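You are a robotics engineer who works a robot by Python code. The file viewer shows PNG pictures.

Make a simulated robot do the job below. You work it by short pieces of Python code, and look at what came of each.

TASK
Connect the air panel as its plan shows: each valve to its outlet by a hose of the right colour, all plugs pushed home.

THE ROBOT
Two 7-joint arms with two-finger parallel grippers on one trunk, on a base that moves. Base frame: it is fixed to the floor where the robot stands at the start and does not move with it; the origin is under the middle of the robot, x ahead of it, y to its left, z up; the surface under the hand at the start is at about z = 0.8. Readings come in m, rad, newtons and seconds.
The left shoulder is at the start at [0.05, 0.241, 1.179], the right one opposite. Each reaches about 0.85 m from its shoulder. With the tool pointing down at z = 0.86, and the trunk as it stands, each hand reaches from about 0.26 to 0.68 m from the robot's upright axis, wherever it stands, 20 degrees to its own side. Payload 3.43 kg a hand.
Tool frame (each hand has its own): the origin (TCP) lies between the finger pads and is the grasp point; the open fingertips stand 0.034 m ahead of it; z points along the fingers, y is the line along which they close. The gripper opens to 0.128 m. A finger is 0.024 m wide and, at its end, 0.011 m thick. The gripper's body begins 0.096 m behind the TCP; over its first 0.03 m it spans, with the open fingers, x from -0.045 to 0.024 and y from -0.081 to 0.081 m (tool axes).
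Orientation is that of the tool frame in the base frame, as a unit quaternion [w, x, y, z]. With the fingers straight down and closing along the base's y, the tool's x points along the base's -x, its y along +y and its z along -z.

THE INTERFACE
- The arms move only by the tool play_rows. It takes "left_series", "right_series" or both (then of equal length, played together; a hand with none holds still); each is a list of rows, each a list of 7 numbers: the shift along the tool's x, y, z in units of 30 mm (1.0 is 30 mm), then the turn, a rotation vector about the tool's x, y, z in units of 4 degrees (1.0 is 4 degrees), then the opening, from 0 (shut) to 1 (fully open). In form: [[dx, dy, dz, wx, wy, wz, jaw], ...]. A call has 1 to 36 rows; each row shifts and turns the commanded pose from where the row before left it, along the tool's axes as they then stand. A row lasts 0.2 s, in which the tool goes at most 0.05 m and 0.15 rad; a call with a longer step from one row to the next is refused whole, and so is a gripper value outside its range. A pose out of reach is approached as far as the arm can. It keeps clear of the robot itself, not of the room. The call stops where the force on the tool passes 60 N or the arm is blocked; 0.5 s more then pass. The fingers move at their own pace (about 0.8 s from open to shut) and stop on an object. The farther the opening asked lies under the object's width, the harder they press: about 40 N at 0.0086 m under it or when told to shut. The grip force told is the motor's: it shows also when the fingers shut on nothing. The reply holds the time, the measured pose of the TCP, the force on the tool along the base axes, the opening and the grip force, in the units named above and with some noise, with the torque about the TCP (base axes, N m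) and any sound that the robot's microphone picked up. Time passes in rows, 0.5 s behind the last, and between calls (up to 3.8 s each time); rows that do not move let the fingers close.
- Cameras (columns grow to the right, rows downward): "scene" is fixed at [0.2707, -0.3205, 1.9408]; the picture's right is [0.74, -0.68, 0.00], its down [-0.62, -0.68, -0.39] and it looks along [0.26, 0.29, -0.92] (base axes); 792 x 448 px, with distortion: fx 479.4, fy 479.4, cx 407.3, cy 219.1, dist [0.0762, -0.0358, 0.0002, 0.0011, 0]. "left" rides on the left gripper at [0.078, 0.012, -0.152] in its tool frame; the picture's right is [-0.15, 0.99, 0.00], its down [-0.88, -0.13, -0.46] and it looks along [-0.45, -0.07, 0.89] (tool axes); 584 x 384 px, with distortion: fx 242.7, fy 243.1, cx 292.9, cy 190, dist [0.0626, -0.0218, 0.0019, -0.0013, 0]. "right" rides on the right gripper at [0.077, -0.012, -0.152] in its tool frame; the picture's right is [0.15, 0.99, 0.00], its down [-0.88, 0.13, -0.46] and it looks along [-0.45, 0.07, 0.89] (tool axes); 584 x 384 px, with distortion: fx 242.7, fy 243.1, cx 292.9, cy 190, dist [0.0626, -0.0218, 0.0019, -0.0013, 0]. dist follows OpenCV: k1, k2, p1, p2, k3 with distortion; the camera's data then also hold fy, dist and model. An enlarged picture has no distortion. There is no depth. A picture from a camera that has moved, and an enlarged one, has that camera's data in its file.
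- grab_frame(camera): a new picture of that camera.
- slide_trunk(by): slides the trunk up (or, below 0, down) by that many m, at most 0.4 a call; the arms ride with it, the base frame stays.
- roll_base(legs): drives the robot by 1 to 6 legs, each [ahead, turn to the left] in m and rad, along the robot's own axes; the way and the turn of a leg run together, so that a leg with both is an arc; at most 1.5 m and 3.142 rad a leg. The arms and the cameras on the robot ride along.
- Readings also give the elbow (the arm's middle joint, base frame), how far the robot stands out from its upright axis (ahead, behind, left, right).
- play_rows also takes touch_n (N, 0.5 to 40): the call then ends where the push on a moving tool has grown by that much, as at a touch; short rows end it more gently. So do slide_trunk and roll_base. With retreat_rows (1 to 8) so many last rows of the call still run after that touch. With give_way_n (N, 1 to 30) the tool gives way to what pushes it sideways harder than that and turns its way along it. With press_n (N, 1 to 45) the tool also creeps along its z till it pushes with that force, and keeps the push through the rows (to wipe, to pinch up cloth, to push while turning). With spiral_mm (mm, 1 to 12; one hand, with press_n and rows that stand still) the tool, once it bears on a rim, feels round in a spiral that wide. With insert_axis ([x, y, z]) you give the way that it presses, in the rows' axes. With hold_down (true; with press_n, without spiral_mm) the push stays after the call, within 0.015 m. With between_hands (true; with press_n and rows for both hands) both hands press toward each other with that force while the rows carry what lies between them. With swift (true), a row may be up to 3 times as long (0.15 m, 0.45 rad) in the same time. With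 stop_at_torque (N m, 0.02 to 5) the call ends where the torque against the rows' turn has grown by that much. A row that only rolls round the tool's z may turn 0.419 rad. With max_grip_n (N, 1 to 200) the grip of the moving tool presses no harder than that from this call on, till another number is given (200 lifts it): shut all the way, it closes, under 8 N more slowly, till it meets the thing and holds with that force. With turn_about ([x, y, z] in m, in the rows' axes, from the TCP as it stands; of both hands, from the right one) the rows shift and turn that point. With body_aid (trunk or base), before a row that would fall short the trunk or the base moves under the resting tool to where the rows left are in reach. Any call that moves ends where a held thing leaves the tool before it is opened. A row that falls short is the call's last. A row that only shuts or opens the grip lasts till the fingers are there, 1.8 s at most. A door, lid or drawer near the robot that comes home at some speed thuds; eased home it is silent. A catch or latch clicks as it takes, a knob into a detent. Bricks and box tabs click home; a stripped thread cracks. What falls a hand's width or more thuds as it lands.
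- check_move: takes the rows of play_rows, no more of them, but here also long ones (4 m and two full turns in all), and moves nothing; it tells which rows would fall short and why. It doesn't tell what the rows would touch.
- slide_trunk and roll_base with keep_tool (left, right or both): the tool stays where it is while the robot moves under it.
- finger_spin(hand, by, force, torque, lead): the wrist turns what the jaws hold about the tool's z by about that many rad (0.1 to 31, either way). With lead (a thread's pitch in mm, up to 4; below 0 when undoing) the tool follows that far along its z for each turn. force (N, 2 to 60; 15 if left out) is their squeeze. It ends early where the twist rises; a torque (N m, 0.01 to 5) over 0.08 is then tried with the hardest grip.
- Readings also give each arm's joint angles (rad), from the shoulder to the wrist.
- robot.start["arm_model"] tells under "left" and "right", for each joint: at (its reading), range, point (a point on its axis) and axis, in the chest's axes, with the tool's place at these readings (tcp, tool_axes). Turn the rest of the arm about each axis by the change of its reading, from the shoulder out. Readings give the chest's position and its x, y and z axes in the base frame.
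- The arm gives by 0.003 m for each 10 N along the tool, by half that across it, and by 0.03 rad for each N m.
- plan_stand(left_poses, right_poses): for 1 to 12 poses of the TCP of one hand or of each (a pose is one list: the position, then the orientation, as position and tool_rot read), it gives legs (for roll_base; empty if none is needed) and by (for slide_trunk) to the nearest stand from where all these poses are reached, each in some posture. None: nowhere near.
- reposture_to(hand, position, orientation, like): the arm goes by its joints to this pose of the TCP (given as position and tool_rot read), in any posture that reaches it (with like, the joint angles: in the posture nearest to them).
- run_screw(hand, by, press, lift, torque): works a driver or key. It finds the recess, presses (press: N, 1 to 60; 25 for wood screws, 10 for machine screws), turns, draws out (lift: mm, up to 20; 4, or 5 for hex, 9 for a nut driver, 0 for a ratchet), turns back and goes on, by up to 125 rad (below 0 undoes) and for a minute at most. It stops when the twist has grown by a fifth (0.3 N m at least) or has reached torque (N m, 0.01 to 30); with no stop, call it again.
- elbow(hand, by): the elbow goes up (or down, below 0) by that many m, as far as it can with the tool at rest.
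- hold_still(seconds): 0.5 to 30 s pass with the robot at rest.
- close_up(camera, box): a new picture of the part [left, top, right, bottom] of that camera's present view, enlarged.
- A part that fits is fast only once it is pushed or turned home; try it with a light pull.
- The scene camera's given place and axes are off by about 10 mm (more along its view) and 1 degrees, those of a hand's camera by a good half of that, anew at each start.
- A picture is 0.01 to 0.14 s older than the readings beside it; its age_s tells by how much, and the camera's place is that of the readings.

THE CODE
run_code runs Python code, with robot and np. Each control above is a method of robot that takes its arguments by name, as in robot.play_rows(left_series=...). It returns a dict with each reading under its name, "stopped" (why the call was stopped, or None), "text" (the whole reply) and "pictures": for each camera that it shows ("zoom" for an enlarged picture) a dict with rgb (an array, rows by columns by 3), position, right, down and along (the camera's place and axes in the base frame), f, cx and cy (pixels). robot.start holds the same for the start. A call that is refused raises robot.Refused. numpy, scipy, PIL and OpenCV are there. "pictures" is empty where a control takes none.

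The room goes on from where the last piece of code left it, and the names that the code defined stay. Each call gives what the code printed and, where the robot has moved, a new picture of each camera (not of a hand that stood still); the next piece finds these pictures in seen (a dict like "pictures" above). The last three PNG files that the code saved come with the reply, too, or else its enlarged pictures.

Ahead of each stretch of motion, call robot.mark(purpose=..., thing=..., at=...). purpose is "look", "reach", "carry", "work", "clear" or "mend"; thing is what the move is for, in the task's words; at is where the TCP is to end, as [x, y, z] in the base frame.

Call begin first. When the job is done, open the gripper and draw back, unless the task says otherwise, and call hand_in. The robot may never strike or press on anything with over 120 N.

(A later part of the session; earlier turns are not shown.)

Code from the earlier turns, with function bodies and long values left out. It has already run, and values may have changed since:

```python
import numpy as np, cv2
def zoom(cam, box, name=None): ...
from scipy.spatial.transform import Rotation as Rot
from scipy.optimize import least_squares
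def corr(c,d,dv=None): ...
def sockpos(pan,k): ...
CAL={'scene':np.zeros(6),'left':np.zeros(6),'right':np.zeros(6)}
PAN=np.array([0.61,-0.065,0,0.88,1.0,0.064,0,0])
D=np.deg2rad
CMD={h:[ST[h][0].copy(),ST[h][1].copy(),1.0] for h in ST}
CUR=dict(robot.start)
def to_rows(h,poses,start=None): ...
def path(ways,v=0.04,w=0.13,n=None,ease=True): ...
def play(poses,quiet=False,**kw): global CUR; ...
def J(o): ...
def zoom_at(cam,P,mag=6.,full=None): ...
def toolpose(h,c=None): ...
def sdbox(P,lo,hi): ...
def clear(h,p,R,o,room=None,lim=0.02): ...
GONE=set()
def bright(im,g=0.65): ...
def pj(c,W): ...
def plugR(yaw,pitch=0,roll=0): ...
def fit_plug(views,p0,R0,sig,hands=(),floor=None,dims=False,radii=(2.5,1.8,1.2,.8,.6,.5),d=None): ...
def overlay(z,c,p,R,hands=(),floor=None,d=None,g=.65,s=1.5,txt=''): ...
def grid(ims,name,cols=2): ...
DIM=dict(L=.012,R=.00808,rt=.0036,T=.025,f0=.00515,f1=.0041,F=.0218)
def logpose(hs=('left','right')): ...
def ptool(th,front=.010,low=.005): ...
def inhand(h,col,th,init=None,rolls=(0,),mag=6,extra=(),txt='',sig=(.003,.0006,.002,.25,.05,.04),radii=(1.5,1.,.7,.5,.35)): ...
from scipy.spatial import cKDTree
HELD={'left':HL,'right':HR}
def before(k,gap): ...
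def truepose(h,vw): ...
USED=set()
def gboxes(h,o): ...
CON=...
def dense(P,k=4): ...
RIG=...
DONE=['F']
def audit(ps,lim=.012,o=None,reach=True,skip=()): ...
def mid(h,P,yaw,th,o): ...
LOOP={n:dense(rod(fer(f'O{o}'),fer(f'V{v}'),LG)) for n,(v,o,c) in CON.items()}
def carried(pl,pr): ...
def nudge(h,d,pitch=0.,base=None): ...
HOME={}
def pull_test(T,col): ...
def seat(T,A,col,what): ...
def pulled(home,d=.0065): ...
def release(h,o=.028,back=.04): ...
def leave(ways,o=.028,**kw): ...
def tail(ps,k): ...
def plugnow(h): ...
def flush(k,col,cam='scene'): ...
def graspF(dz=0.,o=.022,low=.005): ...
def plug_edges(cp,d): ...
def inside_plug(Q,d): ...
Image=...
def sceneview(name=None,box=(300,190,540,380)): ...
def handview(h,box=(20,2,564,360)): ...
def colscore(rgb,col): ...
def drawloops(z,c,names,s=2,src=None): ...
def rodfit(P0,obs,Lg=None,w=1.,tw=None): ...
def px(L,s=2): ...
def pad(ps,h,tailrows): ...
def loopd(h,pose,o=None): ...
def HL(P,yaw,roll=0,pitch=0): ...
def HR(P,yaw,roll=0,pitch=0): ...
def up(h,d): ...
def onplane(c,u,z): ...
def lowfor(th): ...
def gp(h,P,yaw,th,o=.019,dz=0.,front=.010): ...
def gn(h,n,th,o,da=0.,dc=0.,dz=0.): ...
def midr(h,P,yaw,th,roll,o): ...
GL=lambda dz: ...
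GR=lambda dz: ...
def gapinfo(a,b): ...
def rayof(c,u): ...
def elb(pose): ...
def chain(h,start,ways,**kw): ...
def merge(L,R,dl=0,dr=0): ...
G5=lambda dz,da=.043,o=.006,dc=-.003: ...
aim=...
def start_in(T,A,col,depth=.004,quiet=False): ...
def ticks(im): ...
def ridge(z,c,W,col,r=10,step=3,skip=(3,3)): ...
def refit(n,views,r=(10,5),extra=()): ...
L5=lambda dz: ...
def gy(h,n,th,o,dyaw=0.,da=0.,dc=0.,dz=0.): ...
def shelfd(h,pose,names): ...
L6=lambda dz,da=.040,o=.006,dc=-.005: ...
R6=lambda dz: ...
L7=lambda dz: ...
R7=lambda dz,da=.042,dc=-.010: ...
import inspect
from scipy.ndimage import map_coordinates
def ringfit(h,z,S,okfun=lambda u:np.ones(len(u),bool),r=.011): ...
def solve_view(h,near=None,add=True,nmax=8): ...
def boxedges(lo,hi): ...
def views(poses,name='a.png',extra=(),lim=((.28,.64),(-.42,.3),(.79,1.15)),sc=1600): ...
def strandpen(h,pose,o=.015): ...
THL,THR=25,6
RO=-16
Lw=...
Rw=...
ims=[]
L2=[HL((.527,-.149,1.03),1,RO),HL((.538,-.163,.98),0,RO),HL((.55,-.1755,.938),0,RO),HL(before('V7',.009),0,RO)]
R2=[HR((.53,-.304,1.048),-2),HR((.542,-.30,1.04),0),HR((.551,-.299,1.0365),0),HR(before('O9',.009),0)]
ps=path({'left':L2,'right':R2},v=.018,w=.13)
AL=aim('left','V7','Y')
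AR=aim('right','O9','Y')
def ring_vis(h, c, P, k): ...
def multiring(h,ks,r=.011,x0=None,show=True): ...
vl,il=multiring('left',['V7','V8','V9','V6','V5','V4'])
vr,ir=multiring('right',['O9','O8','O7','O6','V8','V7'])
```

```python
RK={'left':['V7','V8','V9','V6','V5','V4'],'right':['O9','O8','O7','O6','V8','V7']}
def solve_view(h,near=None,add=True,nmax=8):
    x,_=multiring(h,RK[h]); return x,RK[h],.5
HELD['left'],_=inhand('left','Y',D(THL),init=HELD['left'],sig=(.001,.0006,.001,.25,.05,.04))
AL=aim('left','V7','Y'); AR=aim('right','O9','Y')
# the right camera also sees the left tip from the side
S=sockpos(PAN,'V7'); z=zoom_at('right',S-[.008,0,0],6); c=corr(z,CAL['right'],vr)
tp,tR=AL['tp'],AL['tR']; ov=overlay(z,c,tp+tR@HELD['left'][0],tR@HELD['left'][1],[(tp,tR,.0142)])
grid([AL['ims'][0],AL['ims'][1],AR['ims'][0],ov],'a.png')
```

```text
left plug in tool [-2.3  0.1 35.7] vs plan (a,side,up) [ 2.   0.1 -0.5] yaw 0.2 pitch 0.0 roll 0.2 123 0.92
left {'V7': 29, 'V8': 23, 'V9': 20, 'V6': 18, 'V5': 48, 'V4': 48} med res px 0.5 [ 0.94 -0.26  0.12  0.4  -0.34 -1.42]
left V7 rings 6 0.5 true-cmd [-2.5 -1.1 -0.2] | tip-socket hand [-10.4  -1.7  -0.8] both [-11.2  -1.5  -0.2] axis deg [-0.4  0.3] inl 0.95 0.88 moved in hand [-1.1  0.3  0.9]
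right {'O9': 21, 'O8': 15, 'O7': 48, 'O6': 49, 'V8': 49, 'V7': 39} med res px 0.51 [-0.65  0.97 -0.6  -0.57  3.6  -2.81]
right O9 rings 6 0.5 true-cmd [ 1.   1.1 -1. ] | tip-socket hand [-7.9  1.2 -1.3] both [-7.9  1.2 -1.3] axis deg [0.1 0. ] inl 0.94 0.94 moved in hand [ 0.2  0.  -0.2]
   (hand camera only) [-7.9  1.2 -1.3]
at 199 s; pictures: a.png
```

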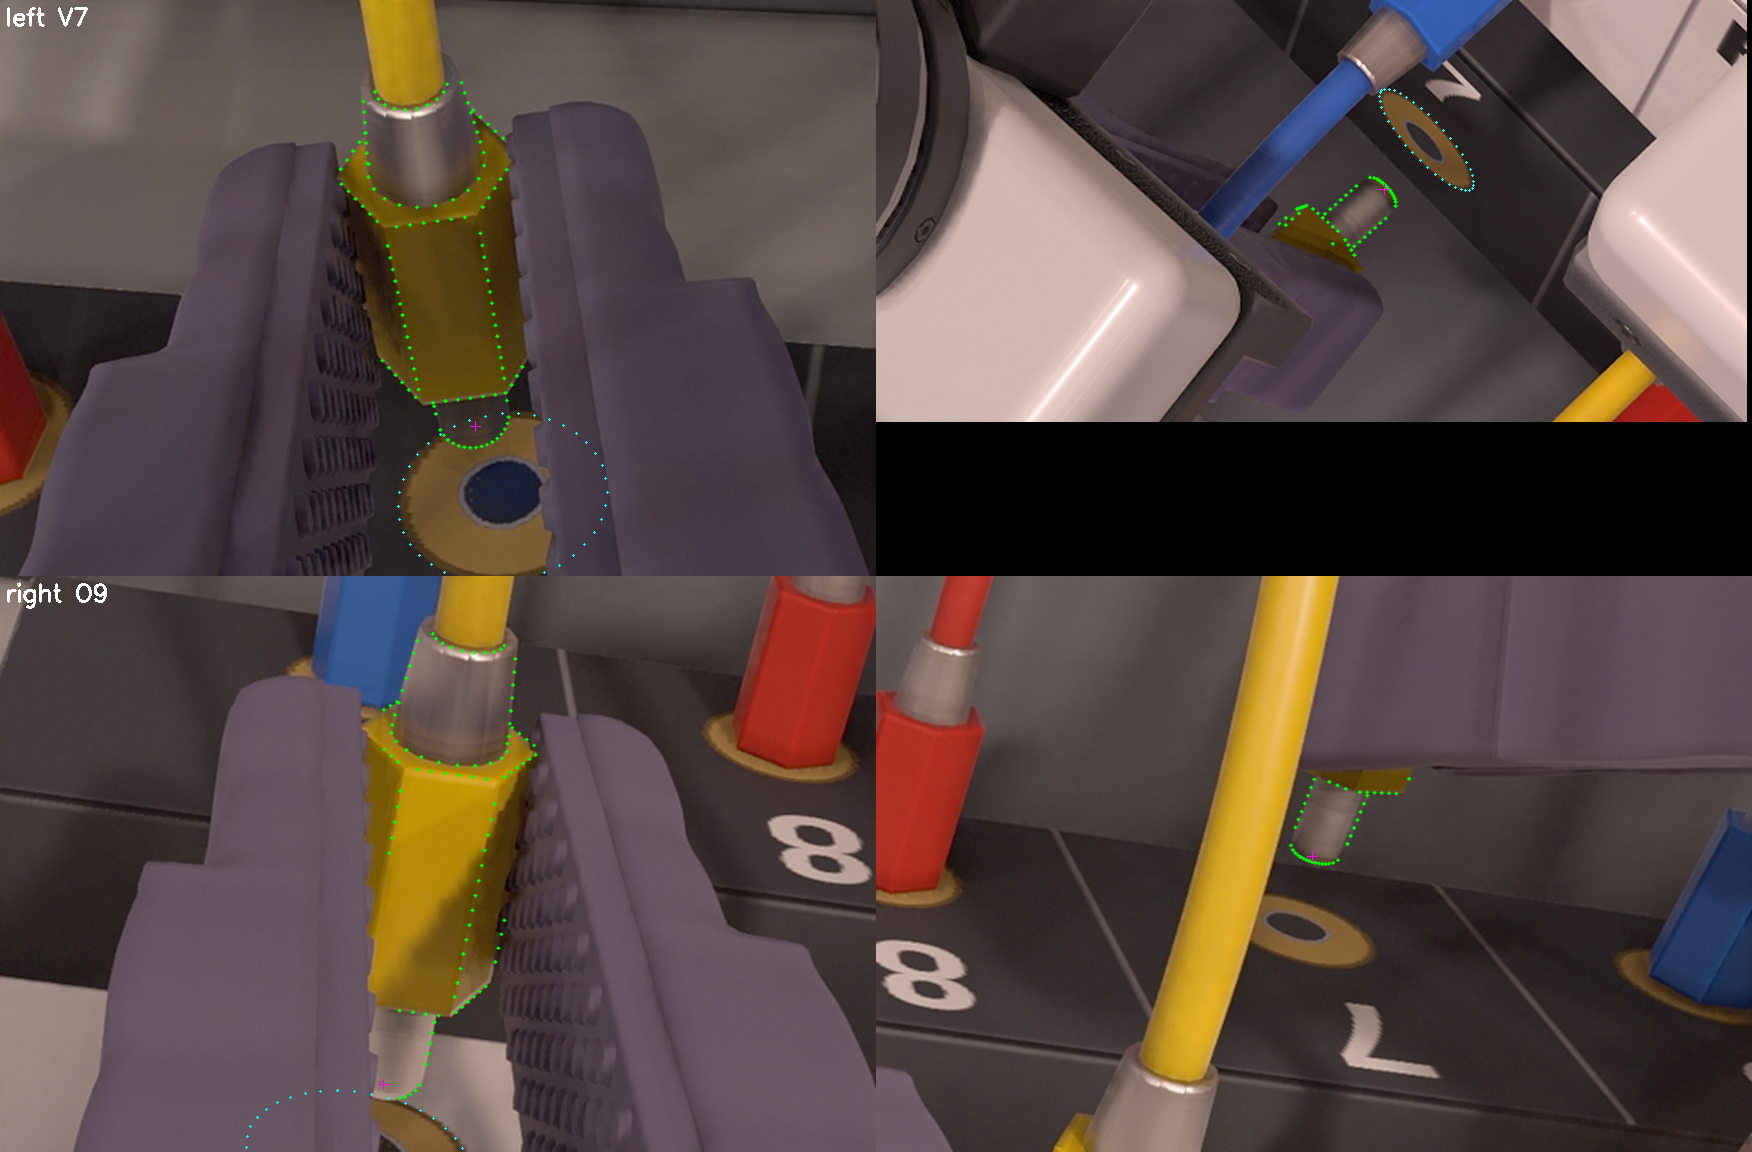

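```python
AR['e']=np.array([-.008,.0012,-.0009])
T={'left':'V7','right':'O9'}
ok,B=seat(T,{'left':AL,'right':AR},'Y','yellow hose, valve 7 to BLOW')
```

```text
t 200.7 stopped: None
  left [ 0.5507 -0.1696  0.9556] err mm [-3.9 -0.5  0.8] rot err deg [-0.16 -0.01 -0.18] F [-3.0, 0.2, -0.8] open 0.0142 grip 40.4 q [1.71, -0.176, -1.84, 1.154, -1.735, 1.005, -1.639]
  right [ 0.562  -0.2989  1.0661] err mm [0.2 0.4 0.6] rot err deg [0.31 0.17 0.2 ] F [-2.6, -0.8, 1.0] open 0.0142 grip 39.6 q [1.946, 0.752, -1.796, 1.319, -1.367, 1.585, -2.606]
  | left joints allow a turn about the tool's z of: [1.222, -4.887]
  | right joints allow a turn about the tool's z of: [5.76, -0.349]
left {'V7': 14, 'V8': 49, 'V9': 0, 'V6': 20, 'V5': 48, 'V4': 49} med res px 0.72 [-1.1   1.    0.3  -0.16 -0.24 -1.71]
left V7 rings 6 0.5 true-cmd [-3.9 -1.  -0. ] | tip-socket hand [ 3.2 -0.5 -1.4] both [ 2.6 -0.1 -0.8] axis deg [-0.9 -1.7] inl 0.83 0.75 moved in hand [-0.4  0.  -0. ]
right {'O9': 14, 'O8': 24, 'O7': 48, 'O6': 49, 'V8': 49, 'V7': 33} med res px 0.5 [-0.61 -0.31  0.14 -0.14  2.44 -1.08]
right O9 rings 6 0.5 true-cmd [-0.6  1.2 -0.4] | tip-socket hand [ 2.5  0.1 -0.2] both [ 2.5  0.1 -0.2] axis deg [ 0.1 -1.5] inl 0.84 0.84 moved in hand [-0.2 -0.  -0. ]
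   (hand camera only) [ 2.5  0.1 -0.2]
t 202.1 stopped: None
  left [ 0.561  -0.1715  0.9548] err mm [-14.9  -2.3   0.5] rot err deg [ 0.02  1.35 -0.34] F [-20.2, 6.3, -0.1] open 0.0142 grip 40.2 q [1.691, -0.202, -1.84, 1.079, -1.723, 1.004, -1.688]
  right [ 0.5721 -0.2987  1.0648] err mm [-11.4   0.6  -0.5] rot err deg [-0.16  2.04  0.17] F [-25.6, -1.2, -1.0] open 0.0142 grip 39.2 q [1.925, 0.707, -1.792, 1.236, -1.37, 1.587, -2.644]
  | left joints allow a turn about the tool's z of: [1.222, -4.887]
  | right joints allow a turn about the tool's z of: [5.76, -0.349]
  | heard: snap, snap
left {'V7': 11, 'V8': 48, 'V9': 0, 'V6': 26, 'V5': 48, 'V4': 42} med res px 0.64 [-0.17  0.21 -1.18  0.15 -0.24 -1.52]
left V7 rings 6 0.5 true-cmd [-15.5  -1.4   0.2] | tip-socket hand [13.5 -0.1 -0.8] both [14.3 -0.3 -1.3] axis deg [0.  0.2] inl 0.92 0.83 moved in hand [ 1.8 -0.4 -1.1]
right {'O9': 7, 'O8': 49, 'O7': 48, 'O6': 49, 'V8': 49, 'V7': 24} med res px 0.48 [ 0.01 -0.13  0.13  0.15  3.43  0.36]
right O9 rings 6 0.5 true-cmd [-12.    1.1  -0.5] | tip-socket hand [13.2 -0.1 -0. ] both [13.2 -0.1 -0. ] axis deg [-0.1  0.1] inl 0.89 0.89 moved in hand [ 0.2 -0.  -0.2]
   (hand camera only) [13.2 -0.1 -0. ]
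t 203.3 stopped: None
  left [ 0.5609 -0.171   0.9546] err mm [ 4.1 -1.9 -0.2] rot err deg [-0.39 -0.62 -0.14] F [7.1, -3.5, -0.7] open 0.0142 grip 40.3 q [1.705, -0.182, -1.841, 1.133, -1.744, 0.997, -1.649]
  right [ 0.5711 -0.2994  1.0652] err mm [ 6.7 -0.1 -0.3] rot err deg [ 0.33 -0.98 -0.03] F [8.6, -1.8, -0.2] open 0.0142 grip 39.7 q [1.939, 0.75, -1.784, 1.311, -1.382, 1.569, -2.604]
  | left joints allow a turn about the tool's z of: [1.222, -4.887]
  | right joints allow a turn about the tool's z of: [5.76, -0.349]
left {'V7': 12, 'V8': 49, 'V9': 0, 'V6': 22, 'V5': 47, 'V4': 41} med res px 0.79 [ 0.21  1.55  0.04  0.6  -0.4   0.47]
left V7 rings 6 0.5 true-cmd [ 3.4 -1.  -0.4] | tip-socket hand [13.5 -0.1 -0.7] both [14.4 -0.2 -1.2] axis deg [-0.1  0.6] inl 0.86 0.78 moved in hand [ 0.2 -0.1 -0.1]
right {'O9': 7, 'O8': 49, 'O7': 49, 'O6': 49, 'V8': 49, 'V7': 26} med res px 0.5 [-0.06  0.2   0.61  2.01  5.29 -0.88]
right O9 rings 6 0.5 true-cmd [ 6.3  1.  -1.2] | tip-socket hand [12.7 -0.3  0.8] both [12.7 -0.3  0.8] axis deg [-0.4  1.4] inl 0.9 0.9 moved in hand [-0.  -0.1  0.4]
   (hand camera only) [12.7 -0.3  0.8]
RESULT {'left': 'V7', 'right': 'O9'} snaps 2, holds
at 203 s; pictures: scene, right, left, a.png
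```

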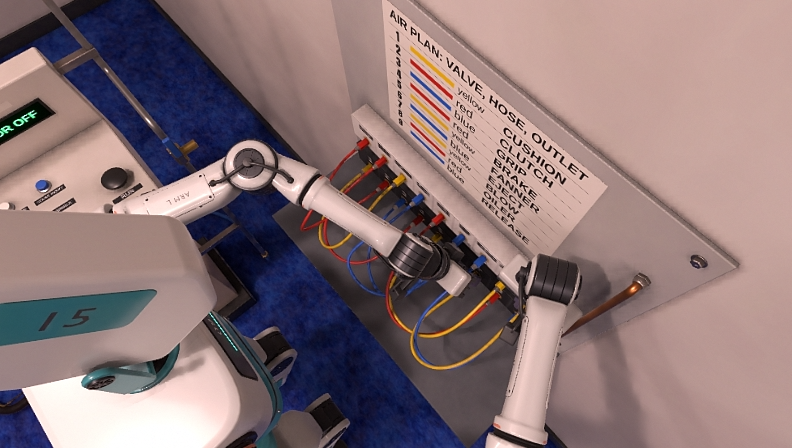

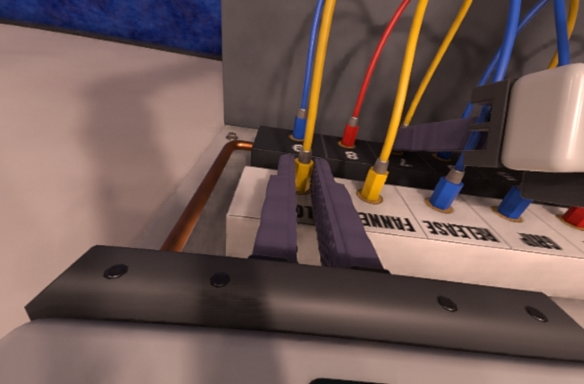

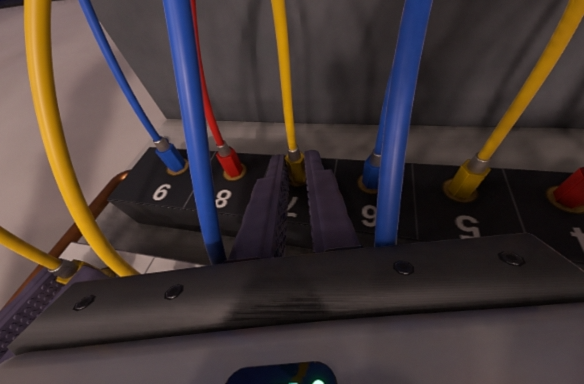

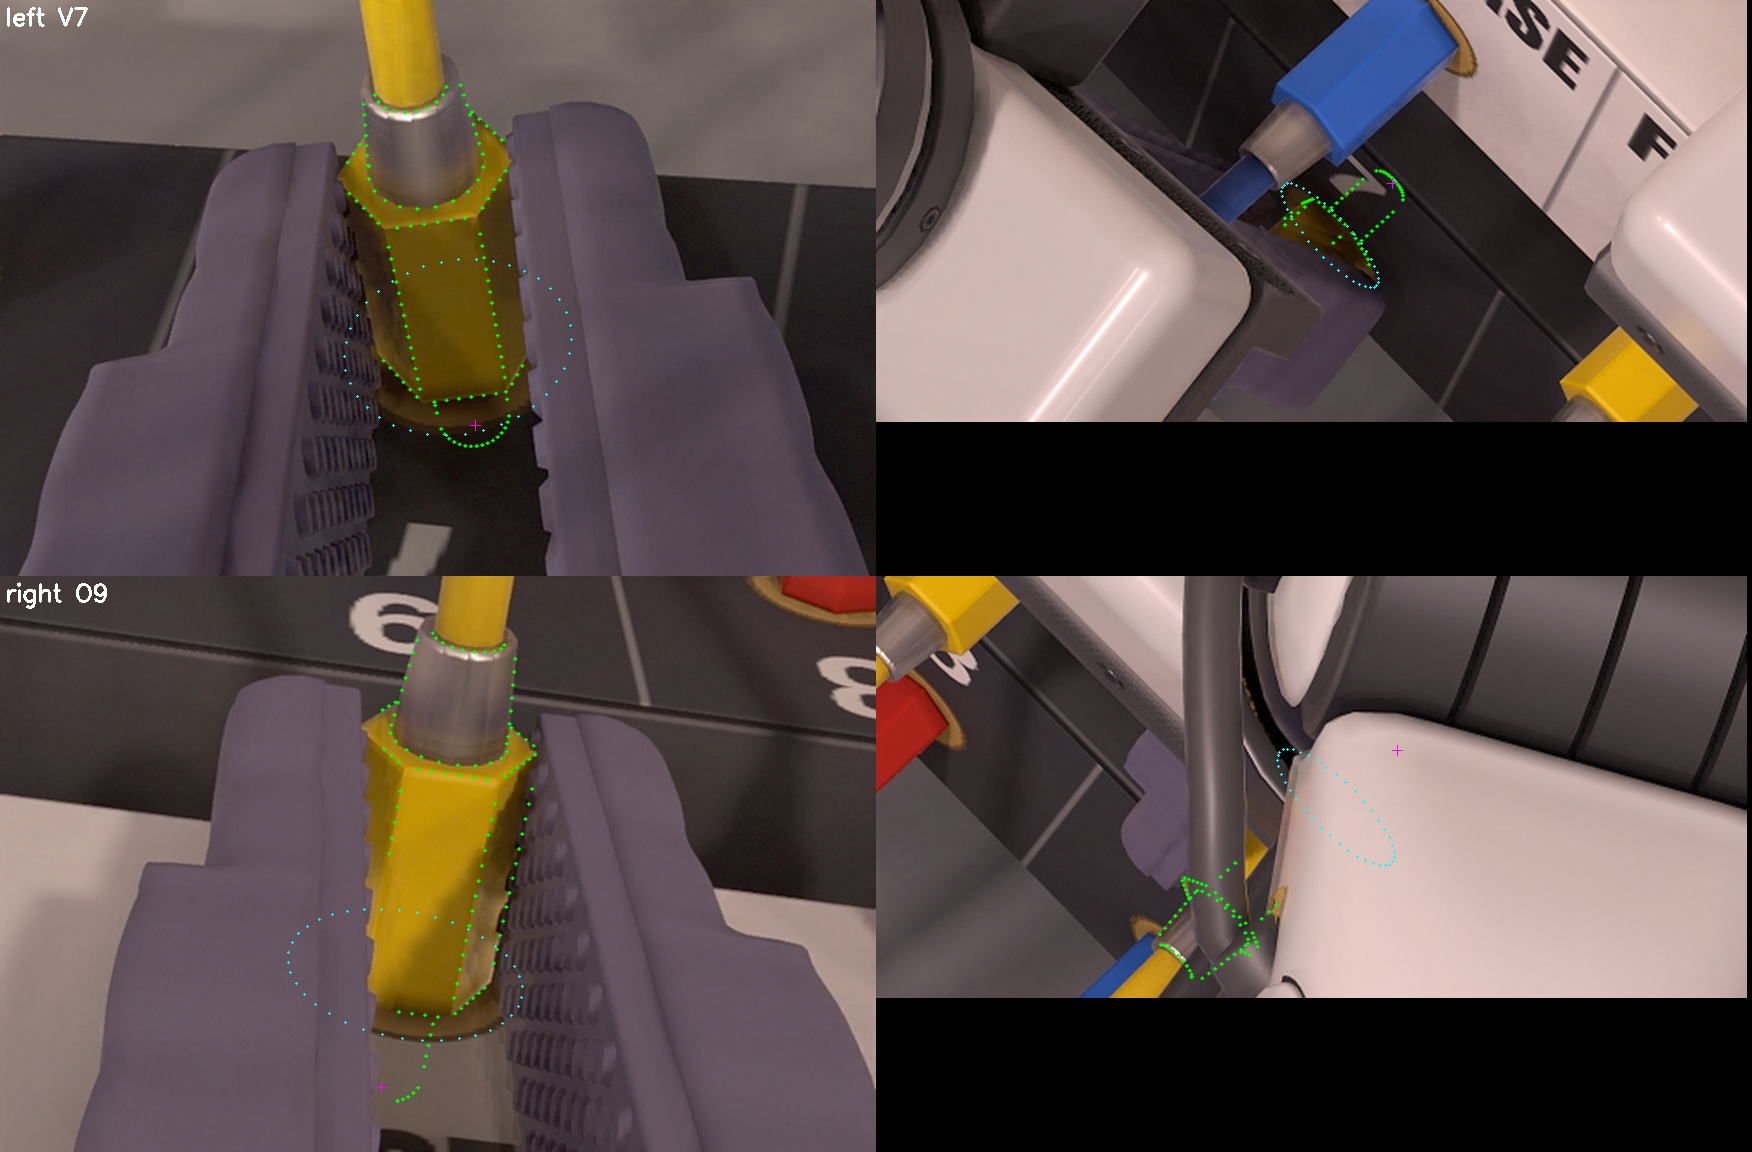

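```python
LOOP['G']=dense(carried(HOME['left'],HOME['right'])[0]); RIG['G']=np.zeros((1,3))
rl=release('left',.022); p,R,_=rl[0]
Lw=[(p-R[:,2]*.085-[.006,0,0],R,J(.022)),(p-R[:,2]*.135-[.008,0,0],R,J(.022)),midr('left',(.46,-.075,1.115),0,25,-10,.05),mid('left',(.41,.05,1.15),0,22,.09)]
psL=leave({'left':Lw},o=.022,v=.034,w=.13)['left']
Rw=[mid('right',(.52,-.32,1.12),0,10,.05),mid('right',(.42,-.37,1.15),0,18,.09)]
psR=leave({'right':Rw},o=.026,v=.028,w=.13)['right']
ps=merge(psL,psR)
audit(tail(ps,1)); print([elb(q) for q in ps['left']])
for i,q in enumerate(ps['left']): print(i,(q[0]+q[1]@HELD['left'][0]).round(3),round(q[2]*128),loopd('left',q),gapinfo(q,ps['right'][i])[0])
print(robot.check_move(**{h+'_series':to_rows(h,ps[h][:36]) for h in ps})['text'])
```

```text
left 14 rows; room {'finger-vblock': (3.7, 0)} loops {'C': (-5, 'f3', 0), 'I': (-2, 'f3', 0)}
right 14 rows; room {'finger-oblock': (5.9, 0)} loops {}
hand gap 0.074 at 0
every row is in reach
[321, 321, 314, 302, 291, 281, 269, 255, 240, 224, 207, 188, 167, 145, 135]
0 [ 0.578 -0.178  0.924] 22 {'C': {'f3': -5, 'body': -5, 'lump': 13}, 'F': {'f1': 31, 'f3': 32}, 'H': {'body': 18}, 'I': {'f3': -2, 'body': 5, 'lump': 29}} (72, 'body', 'body')
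1 [ 0.578 -0.178  0.924] 22 {'C': {'f3': -5, 'body': -5, 'lump': 13}, 'F': {'f1': 31, 'f3': 32}, 'H': {'body': 18}, 'I': {'f3': -2, 'body': 5, 'lump': 29}} (72, 'body', 'body')
2 [ 0.569 -0.174  0.939] 22 {'C': {'f3': -5, 'body': 12, 'lump': 27}, 'F': {'f1': 31}, 'H': {'body': 18}, 'I': {'f3': -2, 'body': 21}} (77, 'body', 'body')
3 [ 0.553 -0.166  0.965] 22 {'C': {'f1': 29, 'f3': -5}, 'H': {'body': 31}, 'I': {'f1': 15, 'f3': -2}} (83, 'body', 'body')
4 [ 0.539 -0.158  0.993] 22 {'C': {'f1': 2, 'f3': -5}, 'I': {'f1': 4, 'f3': 4}} (87, 'body', 'body')
5 [ 0.524 -0.151  1.02 ] 22 {'C': {'f1': 2, 'f3': 24}, 'I': {'f1': 3}} (94, 'body', 'body')
6 [ 0.509 -0.142  1.046] 22 {'C': {'f1': 10}, 'I': {'f1': 21}} (104, 'body', 'body')
7 [ 0.494 -0.126  1.07 ] 27 {} (121, 'body', 'body')
8 [ 0.48  -0.105  1.092] 37 {} (143, 'body', 'body')
9 [ 0.465 -0.081  1.11 ] 48 {} (170, 'body', 'body')
10 [ 0.453 -0.056  1.122] 57 {} (200, 'body', 'body')
11 [ 0.44  -0.029  1.132] 66 {} (228, 'body', 'body')
12 [0.428 0.002 1.141] 76 {} (253, 'body', 'body')
13 [0.417 0.034 1.146] 85 {} (281, 'body', 'body')
14 [0.412 0.05  1.147] 90 {} (294, 'body', 'body')
every row is in reach
at 203 s; pictures: scene
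```

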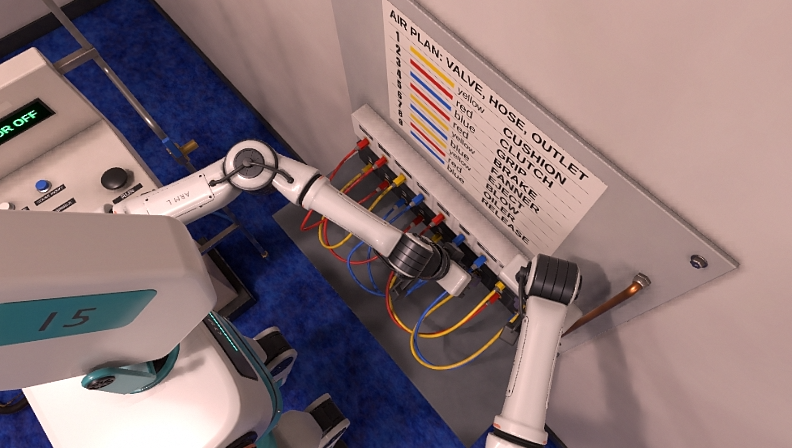

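```python
robot.mark(purpose='clear',thing='yellow hose, valve 7 to BLOW',at=ps['left'][-1][0].tolist())
r=play(ps); DONE.append('G'); GONE.add('h8')
SF=robot.grab_frame(camera='scene')['pictures']['scene']
z=zoom('scene',[270,120,570,400]); Image.fromarray(cv2.resize(z['rgb'],None,fx=2.2,fy=2.2,interpolation=cv2.INTER_CUBIC)).save('b.png')
```

```text
t 206.7 stopped: None
  left [0.3943 0.0501 1.18  ] err mm [-1.8  0.1  0.5] rot err deg [-0.07 -0.26 -0.25] F [0.0, -0.2, -0.3] open 0.0901 grip 0.1 q [2.253, 0.415, -1.539, 1.904, -1.267, 1.62, -1.646]
  right [ 0.4095 -0.3703  1.1783] err mm [ 1.4 -0.3 -1.2] rot err deg [0.36 0.05 0.64] F [1.2, 0.1, -0.2] open 0.0905 grip 0.0 q [2.295, 1.274, -1.642, 1.904, -1.34, 1.831, -2.489]
  | left joints allow a turn about the tool's z of: [1.396, -5.061]
  | right joints allow a turn about the tool's z of: [5.411, -0.524]
at 207 s; pictures: scene, right, left, b.png
```

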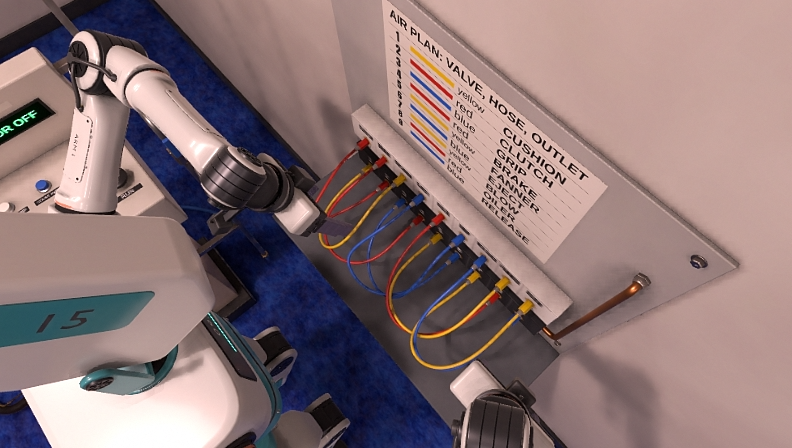

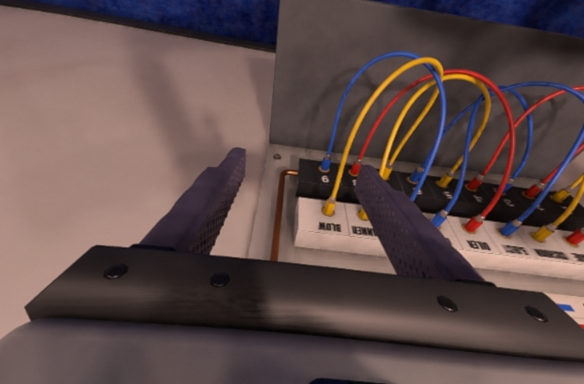

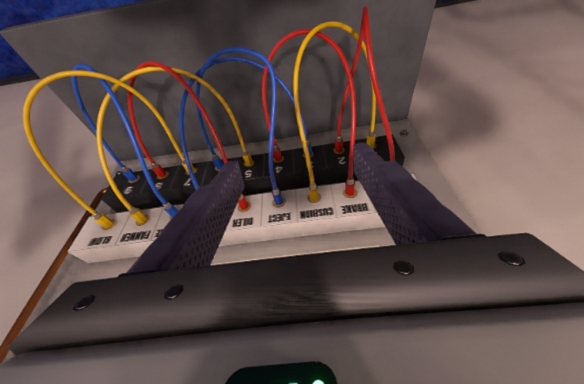

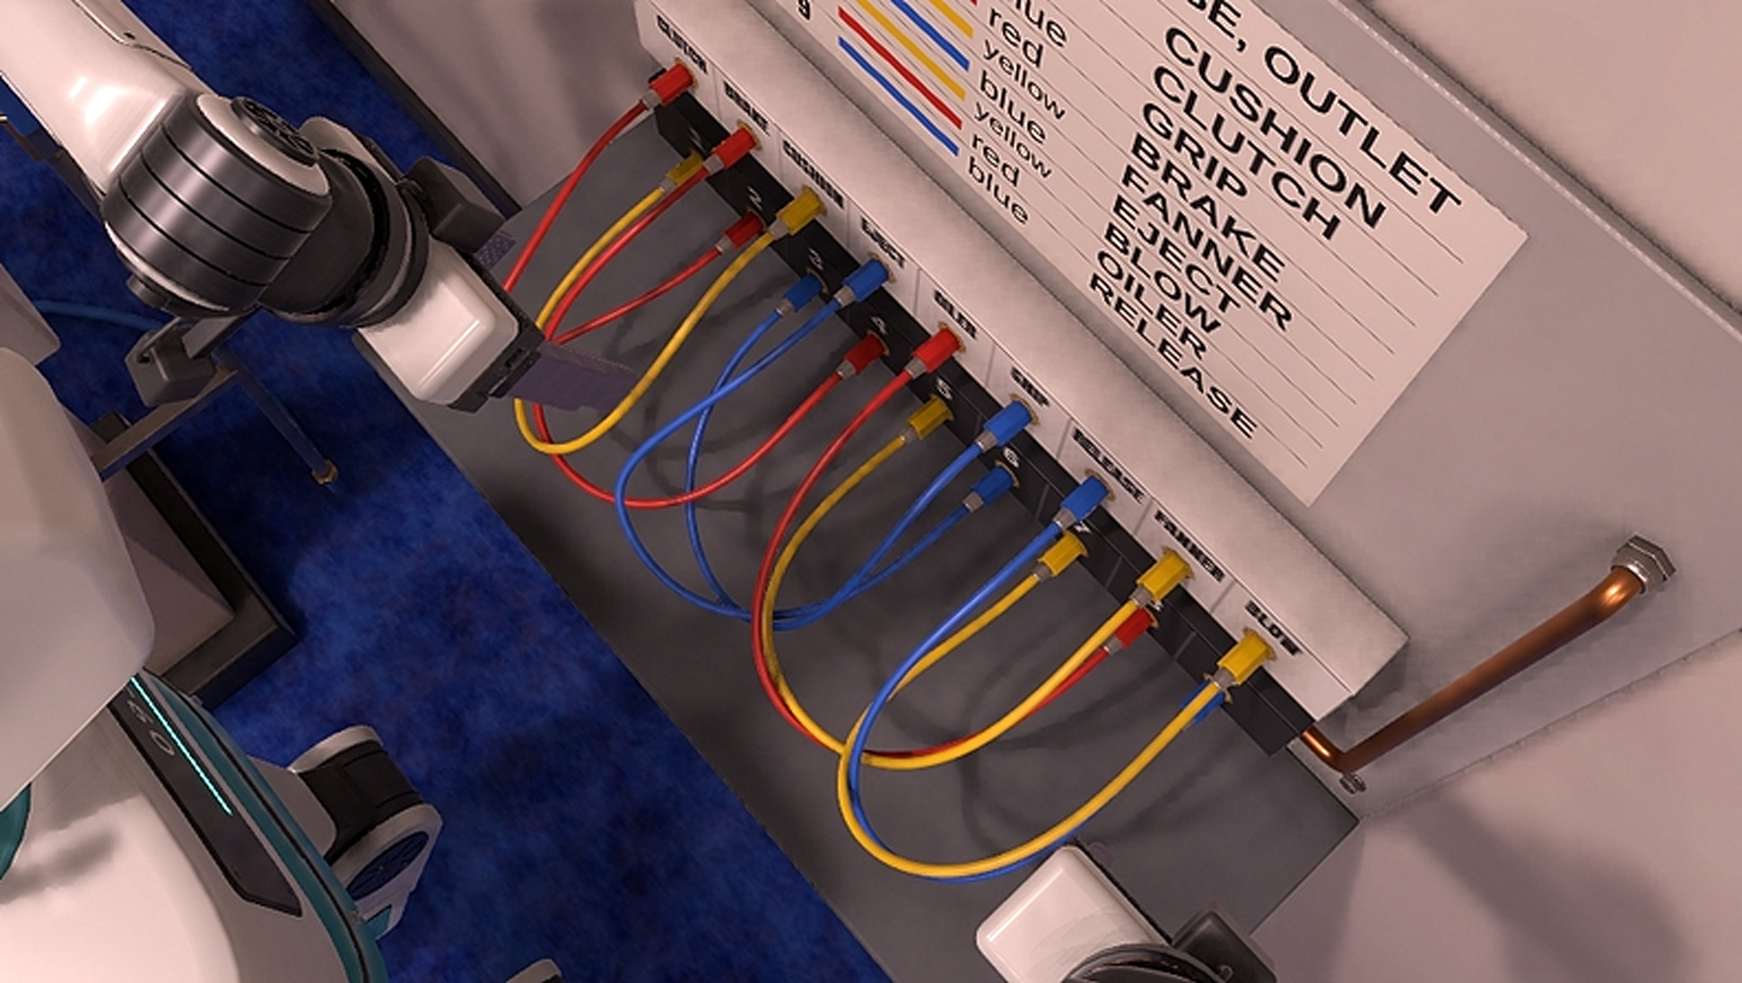

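```python
COL={}
for n,(v,o,c) in CON.items(): COL['V%d'%v]=c; COL['O%d'%o]=c
ims=[]
for k in ['O%d'%i for i in range(1,10)]+['V%d'%i for i in range(1,10)]:
    im=flush(k,COL[k]) if k!='V9' else flush(k,COL[k],'right')
    H,W=im.shape[:2]; ims.append(im[H//2-110:H//2+110,W//2-145:W//2+145])
grid(ims,'a.png',cols=6)
z=zoom('scene',[370,0,620,270]); Image.fromarray(cv2.resize(z['rgb'],None,fx=2,fy=2,interpolation=cv2.INTER_CUBIC)).save('b.png')
```

```text
O1 gap to face mm 0.2 inl 0.8
O2 gap to face mm 1.0 inl 0.86
O3 gap to face mm 0.4 inl 0.84
O4 gap to face mm 0.6 inl 0.86
O5 gap to face mm 0.2 inl 0.86
O6 gap to face mm 0.5 inl 0.83
O7 gap to face mm 0.3 inl 0.87
O8 gap to face mm 0.4 inl 0.79
O9 gap to face mm 0.1 inl 0.86
V1 gap to face mm 0.3 inl 0.7
V2 gap to face mm 0.3 inl 0.88
V3 gap to face mm 0.7 inl 0.89
V4 gap to face mm 0.2 inl 0.88
V5 gap to face mm 0.0 inl 0.77
V6 gap to face mm 0.7 inl 0.92
V7 gap to face mm 0.3 inl 0.77
V8 gap to face mm 0.4 inl 0.73
V9 gap to face mm 0.6 inl 0.75
at 207 s; pictures: a.png, b.png
```

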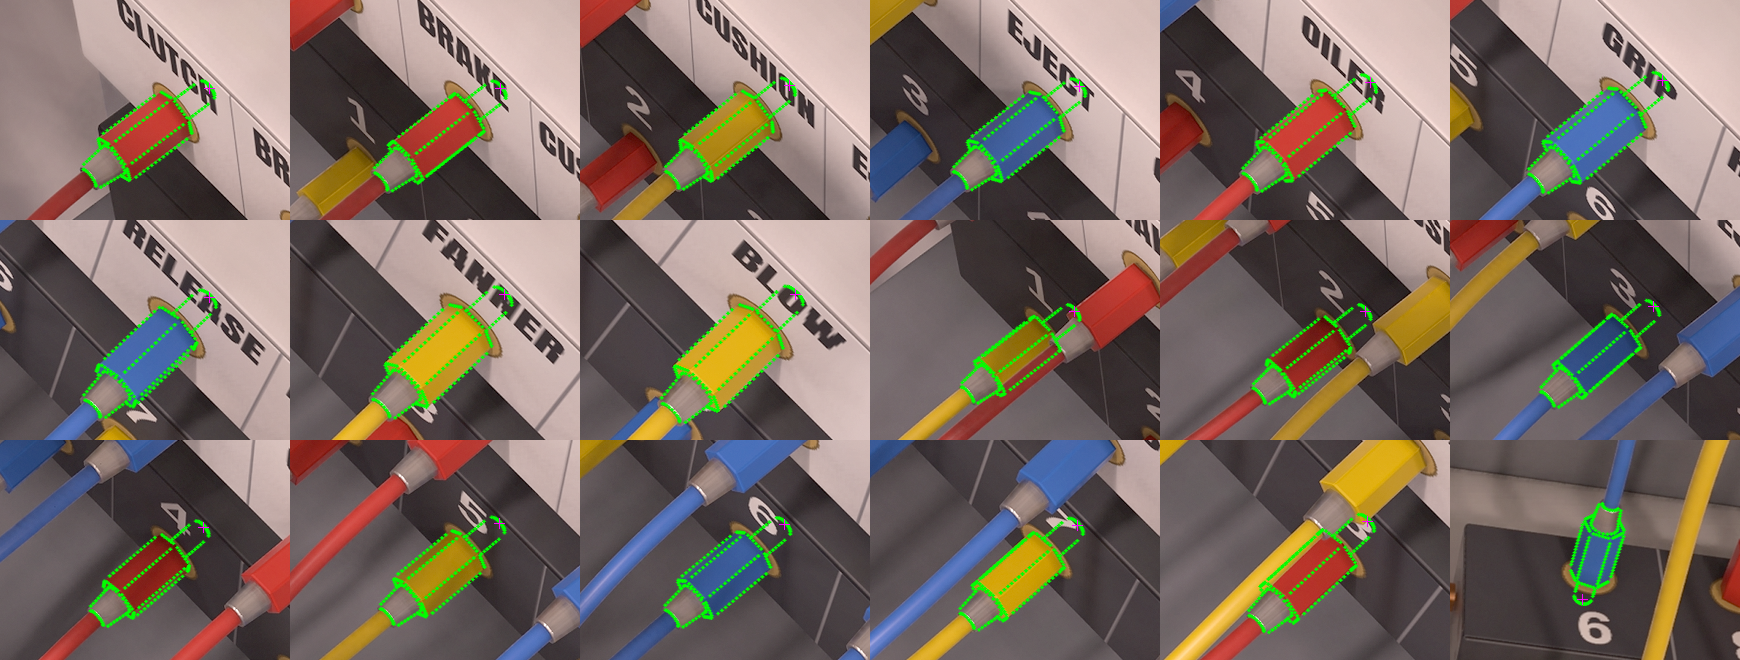

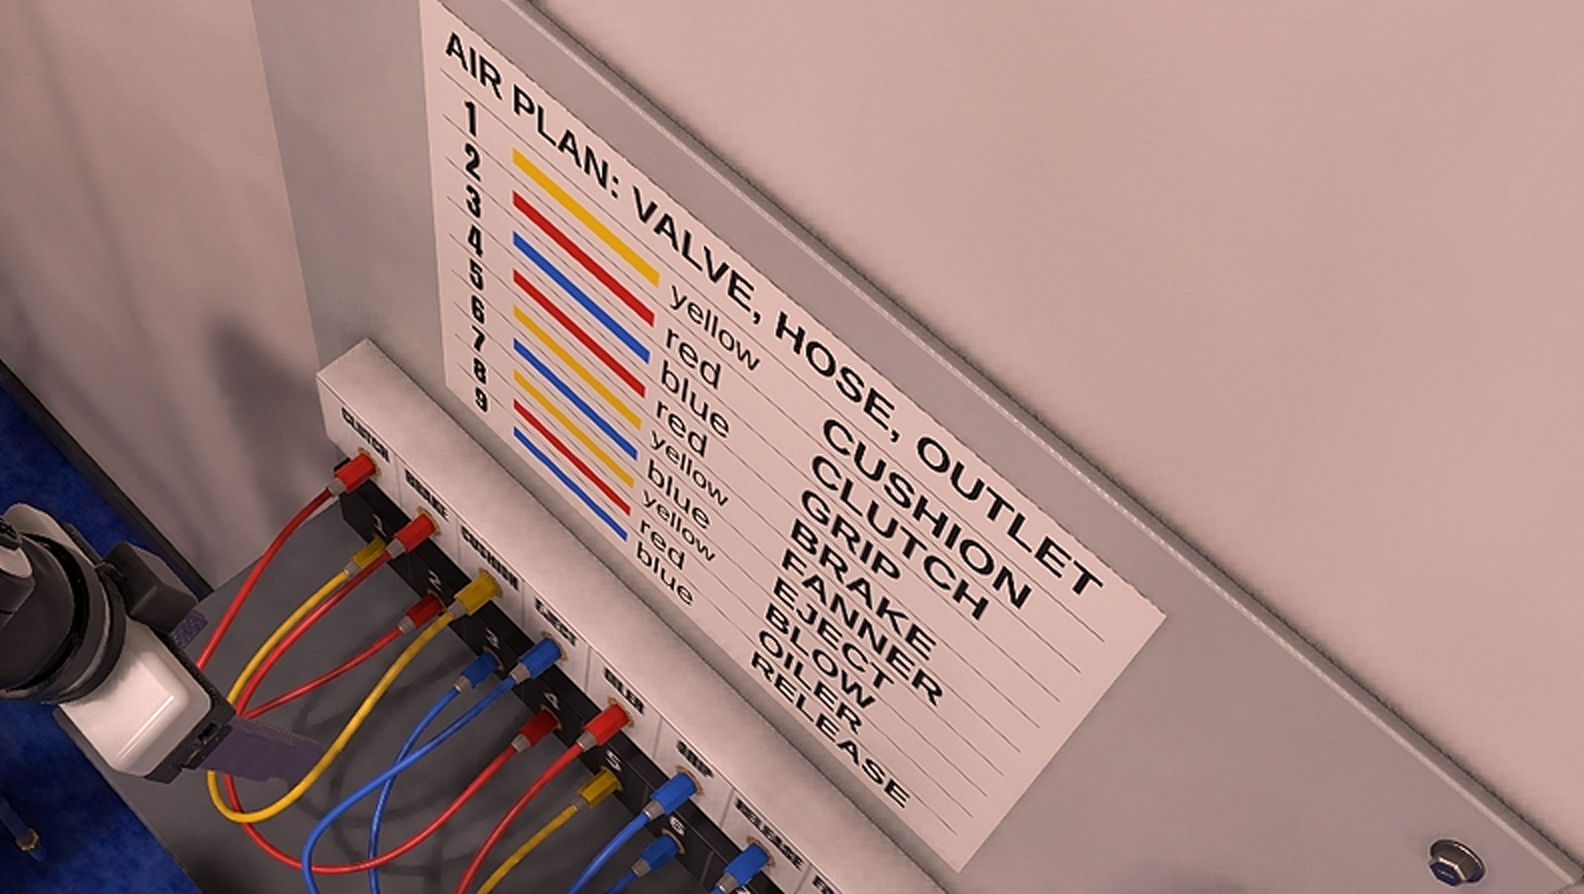

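```python
vl,il=multiring('left',['O2','O3','O4','O5','V2','V4','V5'])
full=robot.grab_frame(camera='left')['pictures']['left']; ims=[]; raw=[]
for k in('O2','O3','O4','O5'):
    P=sockpos(PAN,k)-[DIM['L'],0,0]; zl=zoom_at('left',P,8,full); cl=corr(zl,CAL['left'],vl); zs=zoom_at('scene',P,12,SF); cs=corr(zs,CAL['scene']); bb=None
    for ro in(0,15,30,45):
        p,R,info=fit_plug([(zl,cl),(zs,cs)],P,plugR(0,0,D(ro)),[.002,.001,.001,.2,.03,.03],radii=(1.5,1.,.7,.5))
        if bb is None or info['inl']>bb[2]['inl']: bb=(p,R,info)
    p,R,info=bb; print(k,'offset mm',np.round((p-P)*1e3,2),'axis',np.rad2deg(R[1:,0]).round(1),round(info['inl'],2))
    a=cv2.resize(bright(zl['rgb'],.7)[70:320,180:400],None,fx=2,fy=2,interpolation=cv2.INTER_CUBIC); b=cv2.resize(bright(zs['rgb'],.8)[80:300,290:510],None,fx=2,fy=2,interpolation=cv2.INTER_CUBIC); ims.append(a); raw.append(b)
grid(ims+raw,'a.png',cols=4)
```

```text
left {'O2': 38, 'O3': 0, 'O4': 0, 'O5': 9, 'V2': 49, 'V4': 0, 'V5': 48} med res px 0.32 [0.37 0.44 1.44 3.44 1.62 0.06]
O2 offset mm [-0.96 -0.41 -0.48] axis [ 0.7 -0.5] 0.85
O3 offset mm [-0.43 -0.05 -0.47] axis [ 0.1 -0. ] 0.86
O4 offset mm [-0.54  0.25 -0.2 ] axis [-0.6 -1.2] 0.84
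O5 offset mm [-0.31 -0.05 -0.28] axis [-0.5  0.2] 0.76
at 207 s; pictures: a.png
```

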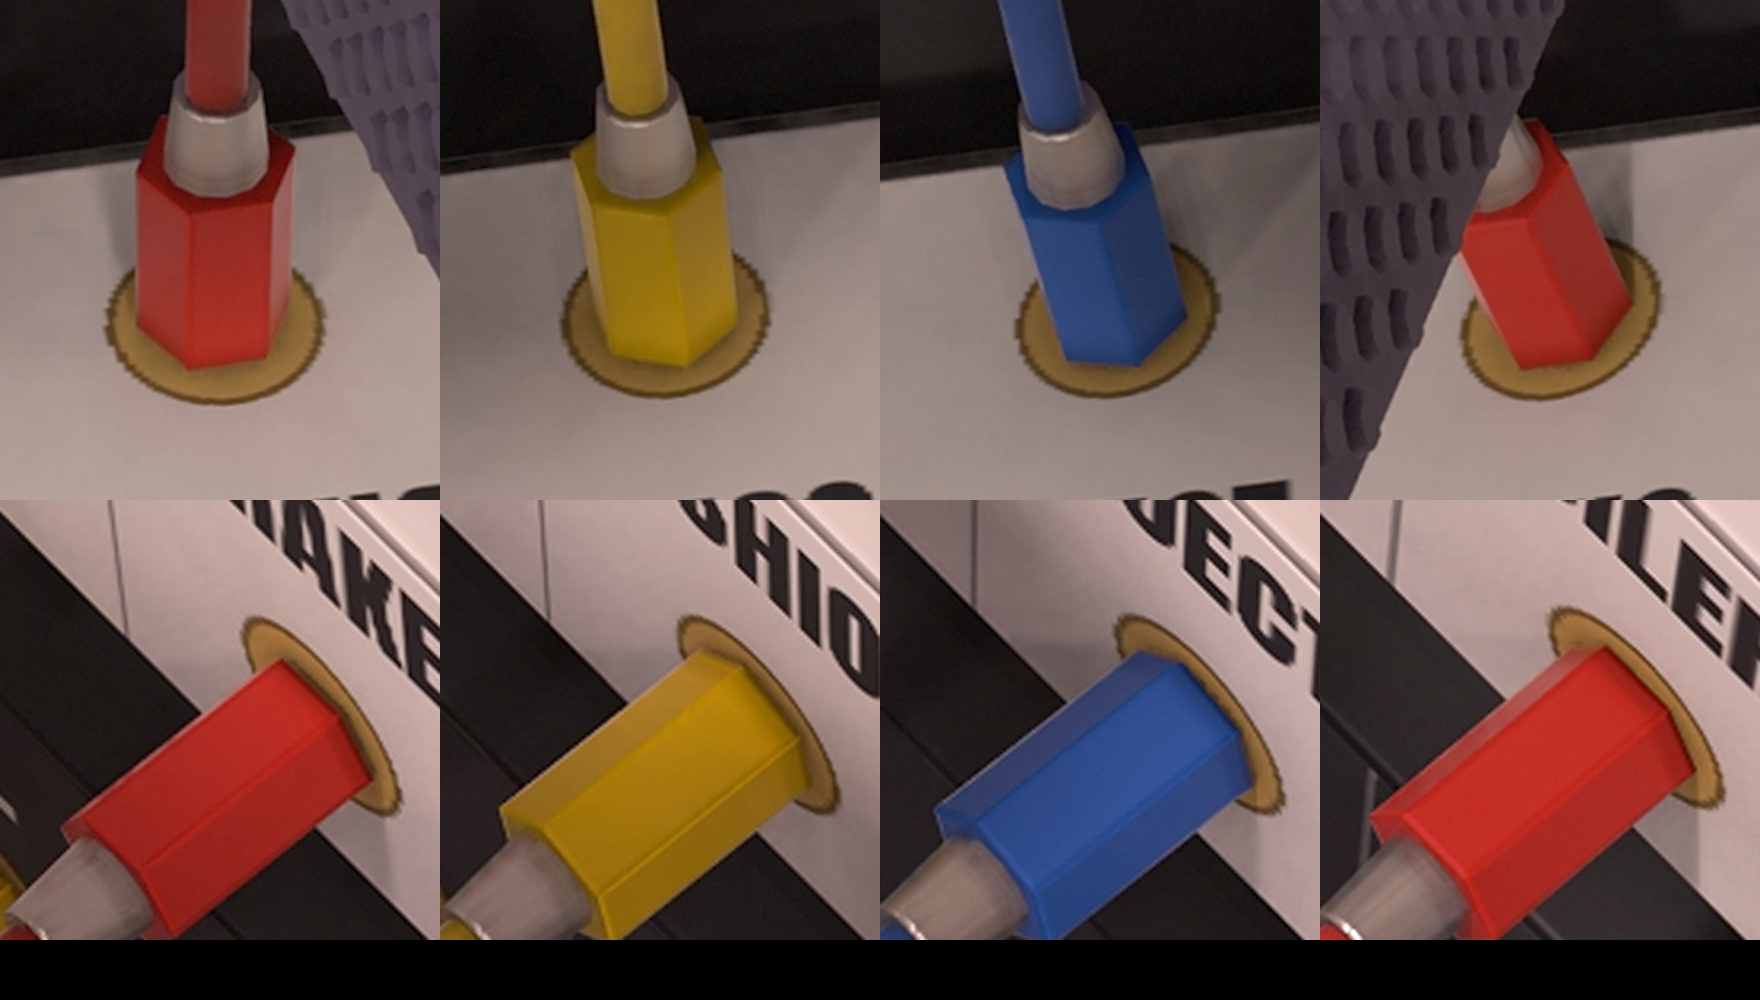

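```python
k='O2'; P=sockpos(PAN,k)-[DIM['L'],0,0]; zl=zoom_at('left',P,8,full); cl=corr(zl,CAL['left'],vl); zs=zoom_at('scene',P,12,SF); cs=corr(zs,CAL['scene']); bb=None
for ro in(0,15,30,45):
    p,R,info=fit_plug([(zl,cl),(zs,cs)],P,plugR(0,0,D(ro)),[.002,.001,.001,.2,.03,.03],radii=(1.5,1.,.7,.5))
    if bb is None or info['inl']>bb[2]['inl']: bb=(p,R,info)
pO2,RO2,_=bb; ro=np.rad2deg(Rot.from_matrix(plugR(0,0,np.pi/6).T@RO2).as_rotvec()[0]); ro=(ro+30)%60-30; print('roll against corners-sideways',ro,pO2)
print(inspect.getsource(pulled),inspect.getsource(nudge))
TH2=10; HELD['left']=ptool(D(TH2),front=.0085,low=.008)
def HO(d,o): q=HL(pO2+np.array(d),0,ro); return (q[0],q[1],J(o))
g=HO([0,0,0],.026); hov=HO([-.008,-.03*np.tan(D(ro)),.03],.026)
ps=path({'left':[midr('left',(.50,.10,1.125),0,14,ro/2,.045),HO([-.016,-.055*np.tan(D(ro)),.055],.027),hov]},v=.036)
audit(ps); print([elb(q) for q in ps['left']]); print(loopd('left',g),clear('left',g[0],g[1],.026))
```

```text
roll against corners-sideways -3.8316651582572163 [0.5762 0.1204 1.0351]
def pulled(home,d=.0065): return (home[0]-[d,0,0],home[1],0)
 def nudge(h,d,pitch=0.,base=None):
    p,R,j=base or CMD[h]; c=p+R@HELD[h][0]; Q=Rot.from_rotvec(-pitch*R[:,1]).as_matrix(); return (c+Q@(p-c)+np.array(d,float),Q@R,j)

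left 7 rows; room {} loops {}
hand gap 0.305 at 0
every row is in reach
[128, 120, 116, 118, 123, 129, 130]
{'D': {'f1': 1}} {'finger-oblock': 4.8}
at 207 s; pictures: scene, 9369_zoom.png, 9370_zoom.png
```

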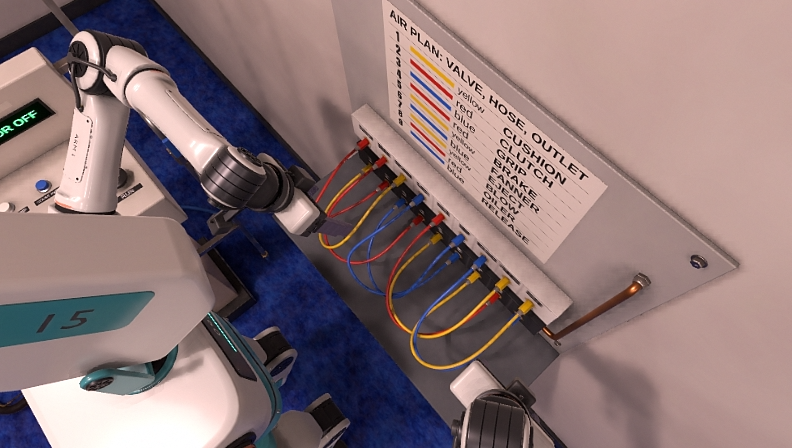

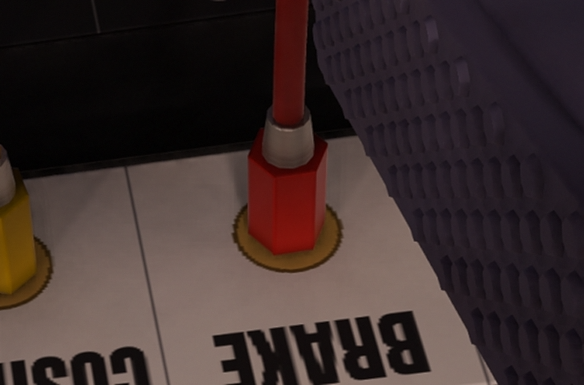

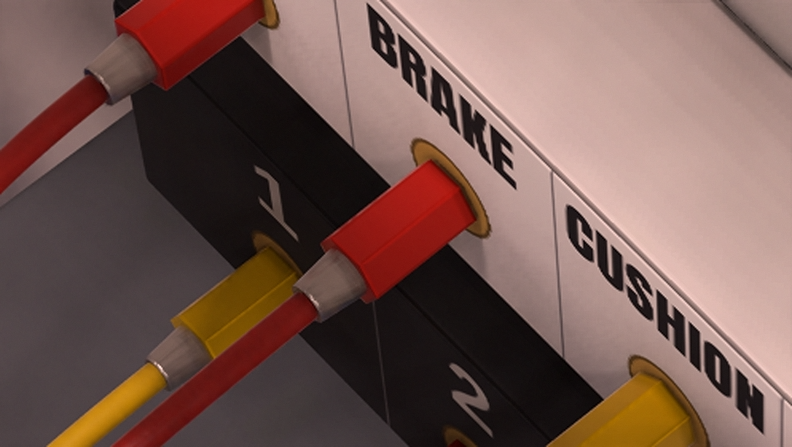

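```python
robot.mark(purpose='reach',thing='red plug in BRAKE',at=g[0].tolist())
r=play(ps); logpose(('left',))
vl,il=multiring('left',['O2','O3','O1','O4','V3','V4'])
tp,tR=truepose('left',vl); off=tp-CMD['left'][0]; print('true-cmd',np.round(off*1e3,1))
zl=zoom_at('left',pO2,5); cl=corr(zl,CAL['left'],vl)
grid([overlay(zl,cl,pO2,RO2,[(tp,tR,.026)])],'a.png',cols=1)
```

```text
t 208.5 stopped: None
  left [0.5574 0.1252 1.0942] err mm [-1.6  1.   1.6] rot err deg [-0.06 -0.11 -0.22] F [-0.6, -0.6, -0.2] open 0.0261 grip 0.1 q [1.936, 0.461, -1.665, 1.36, -1.361, 1.545, -2.241]
  | left joints allow a turn about the tool's z of: [0.698, -5.585]
left cam-cmd [-0.5  0.4 -0.6] read-cmd [-1.6  1.   1.6] rot [ 0.02 -0.   -0.22]
left {'O2': 13, 'O3': 41, 'O1': 48, 'O4': 48, 'V3': 49, 'V4': 28} med res px 0.28 [-0.57 -1.51  1.45  2.8   2.55 -0.31]
true-cmd [-1.4 -0.7  0.5]
at 208 s; pictures: scene, left, a.png
```

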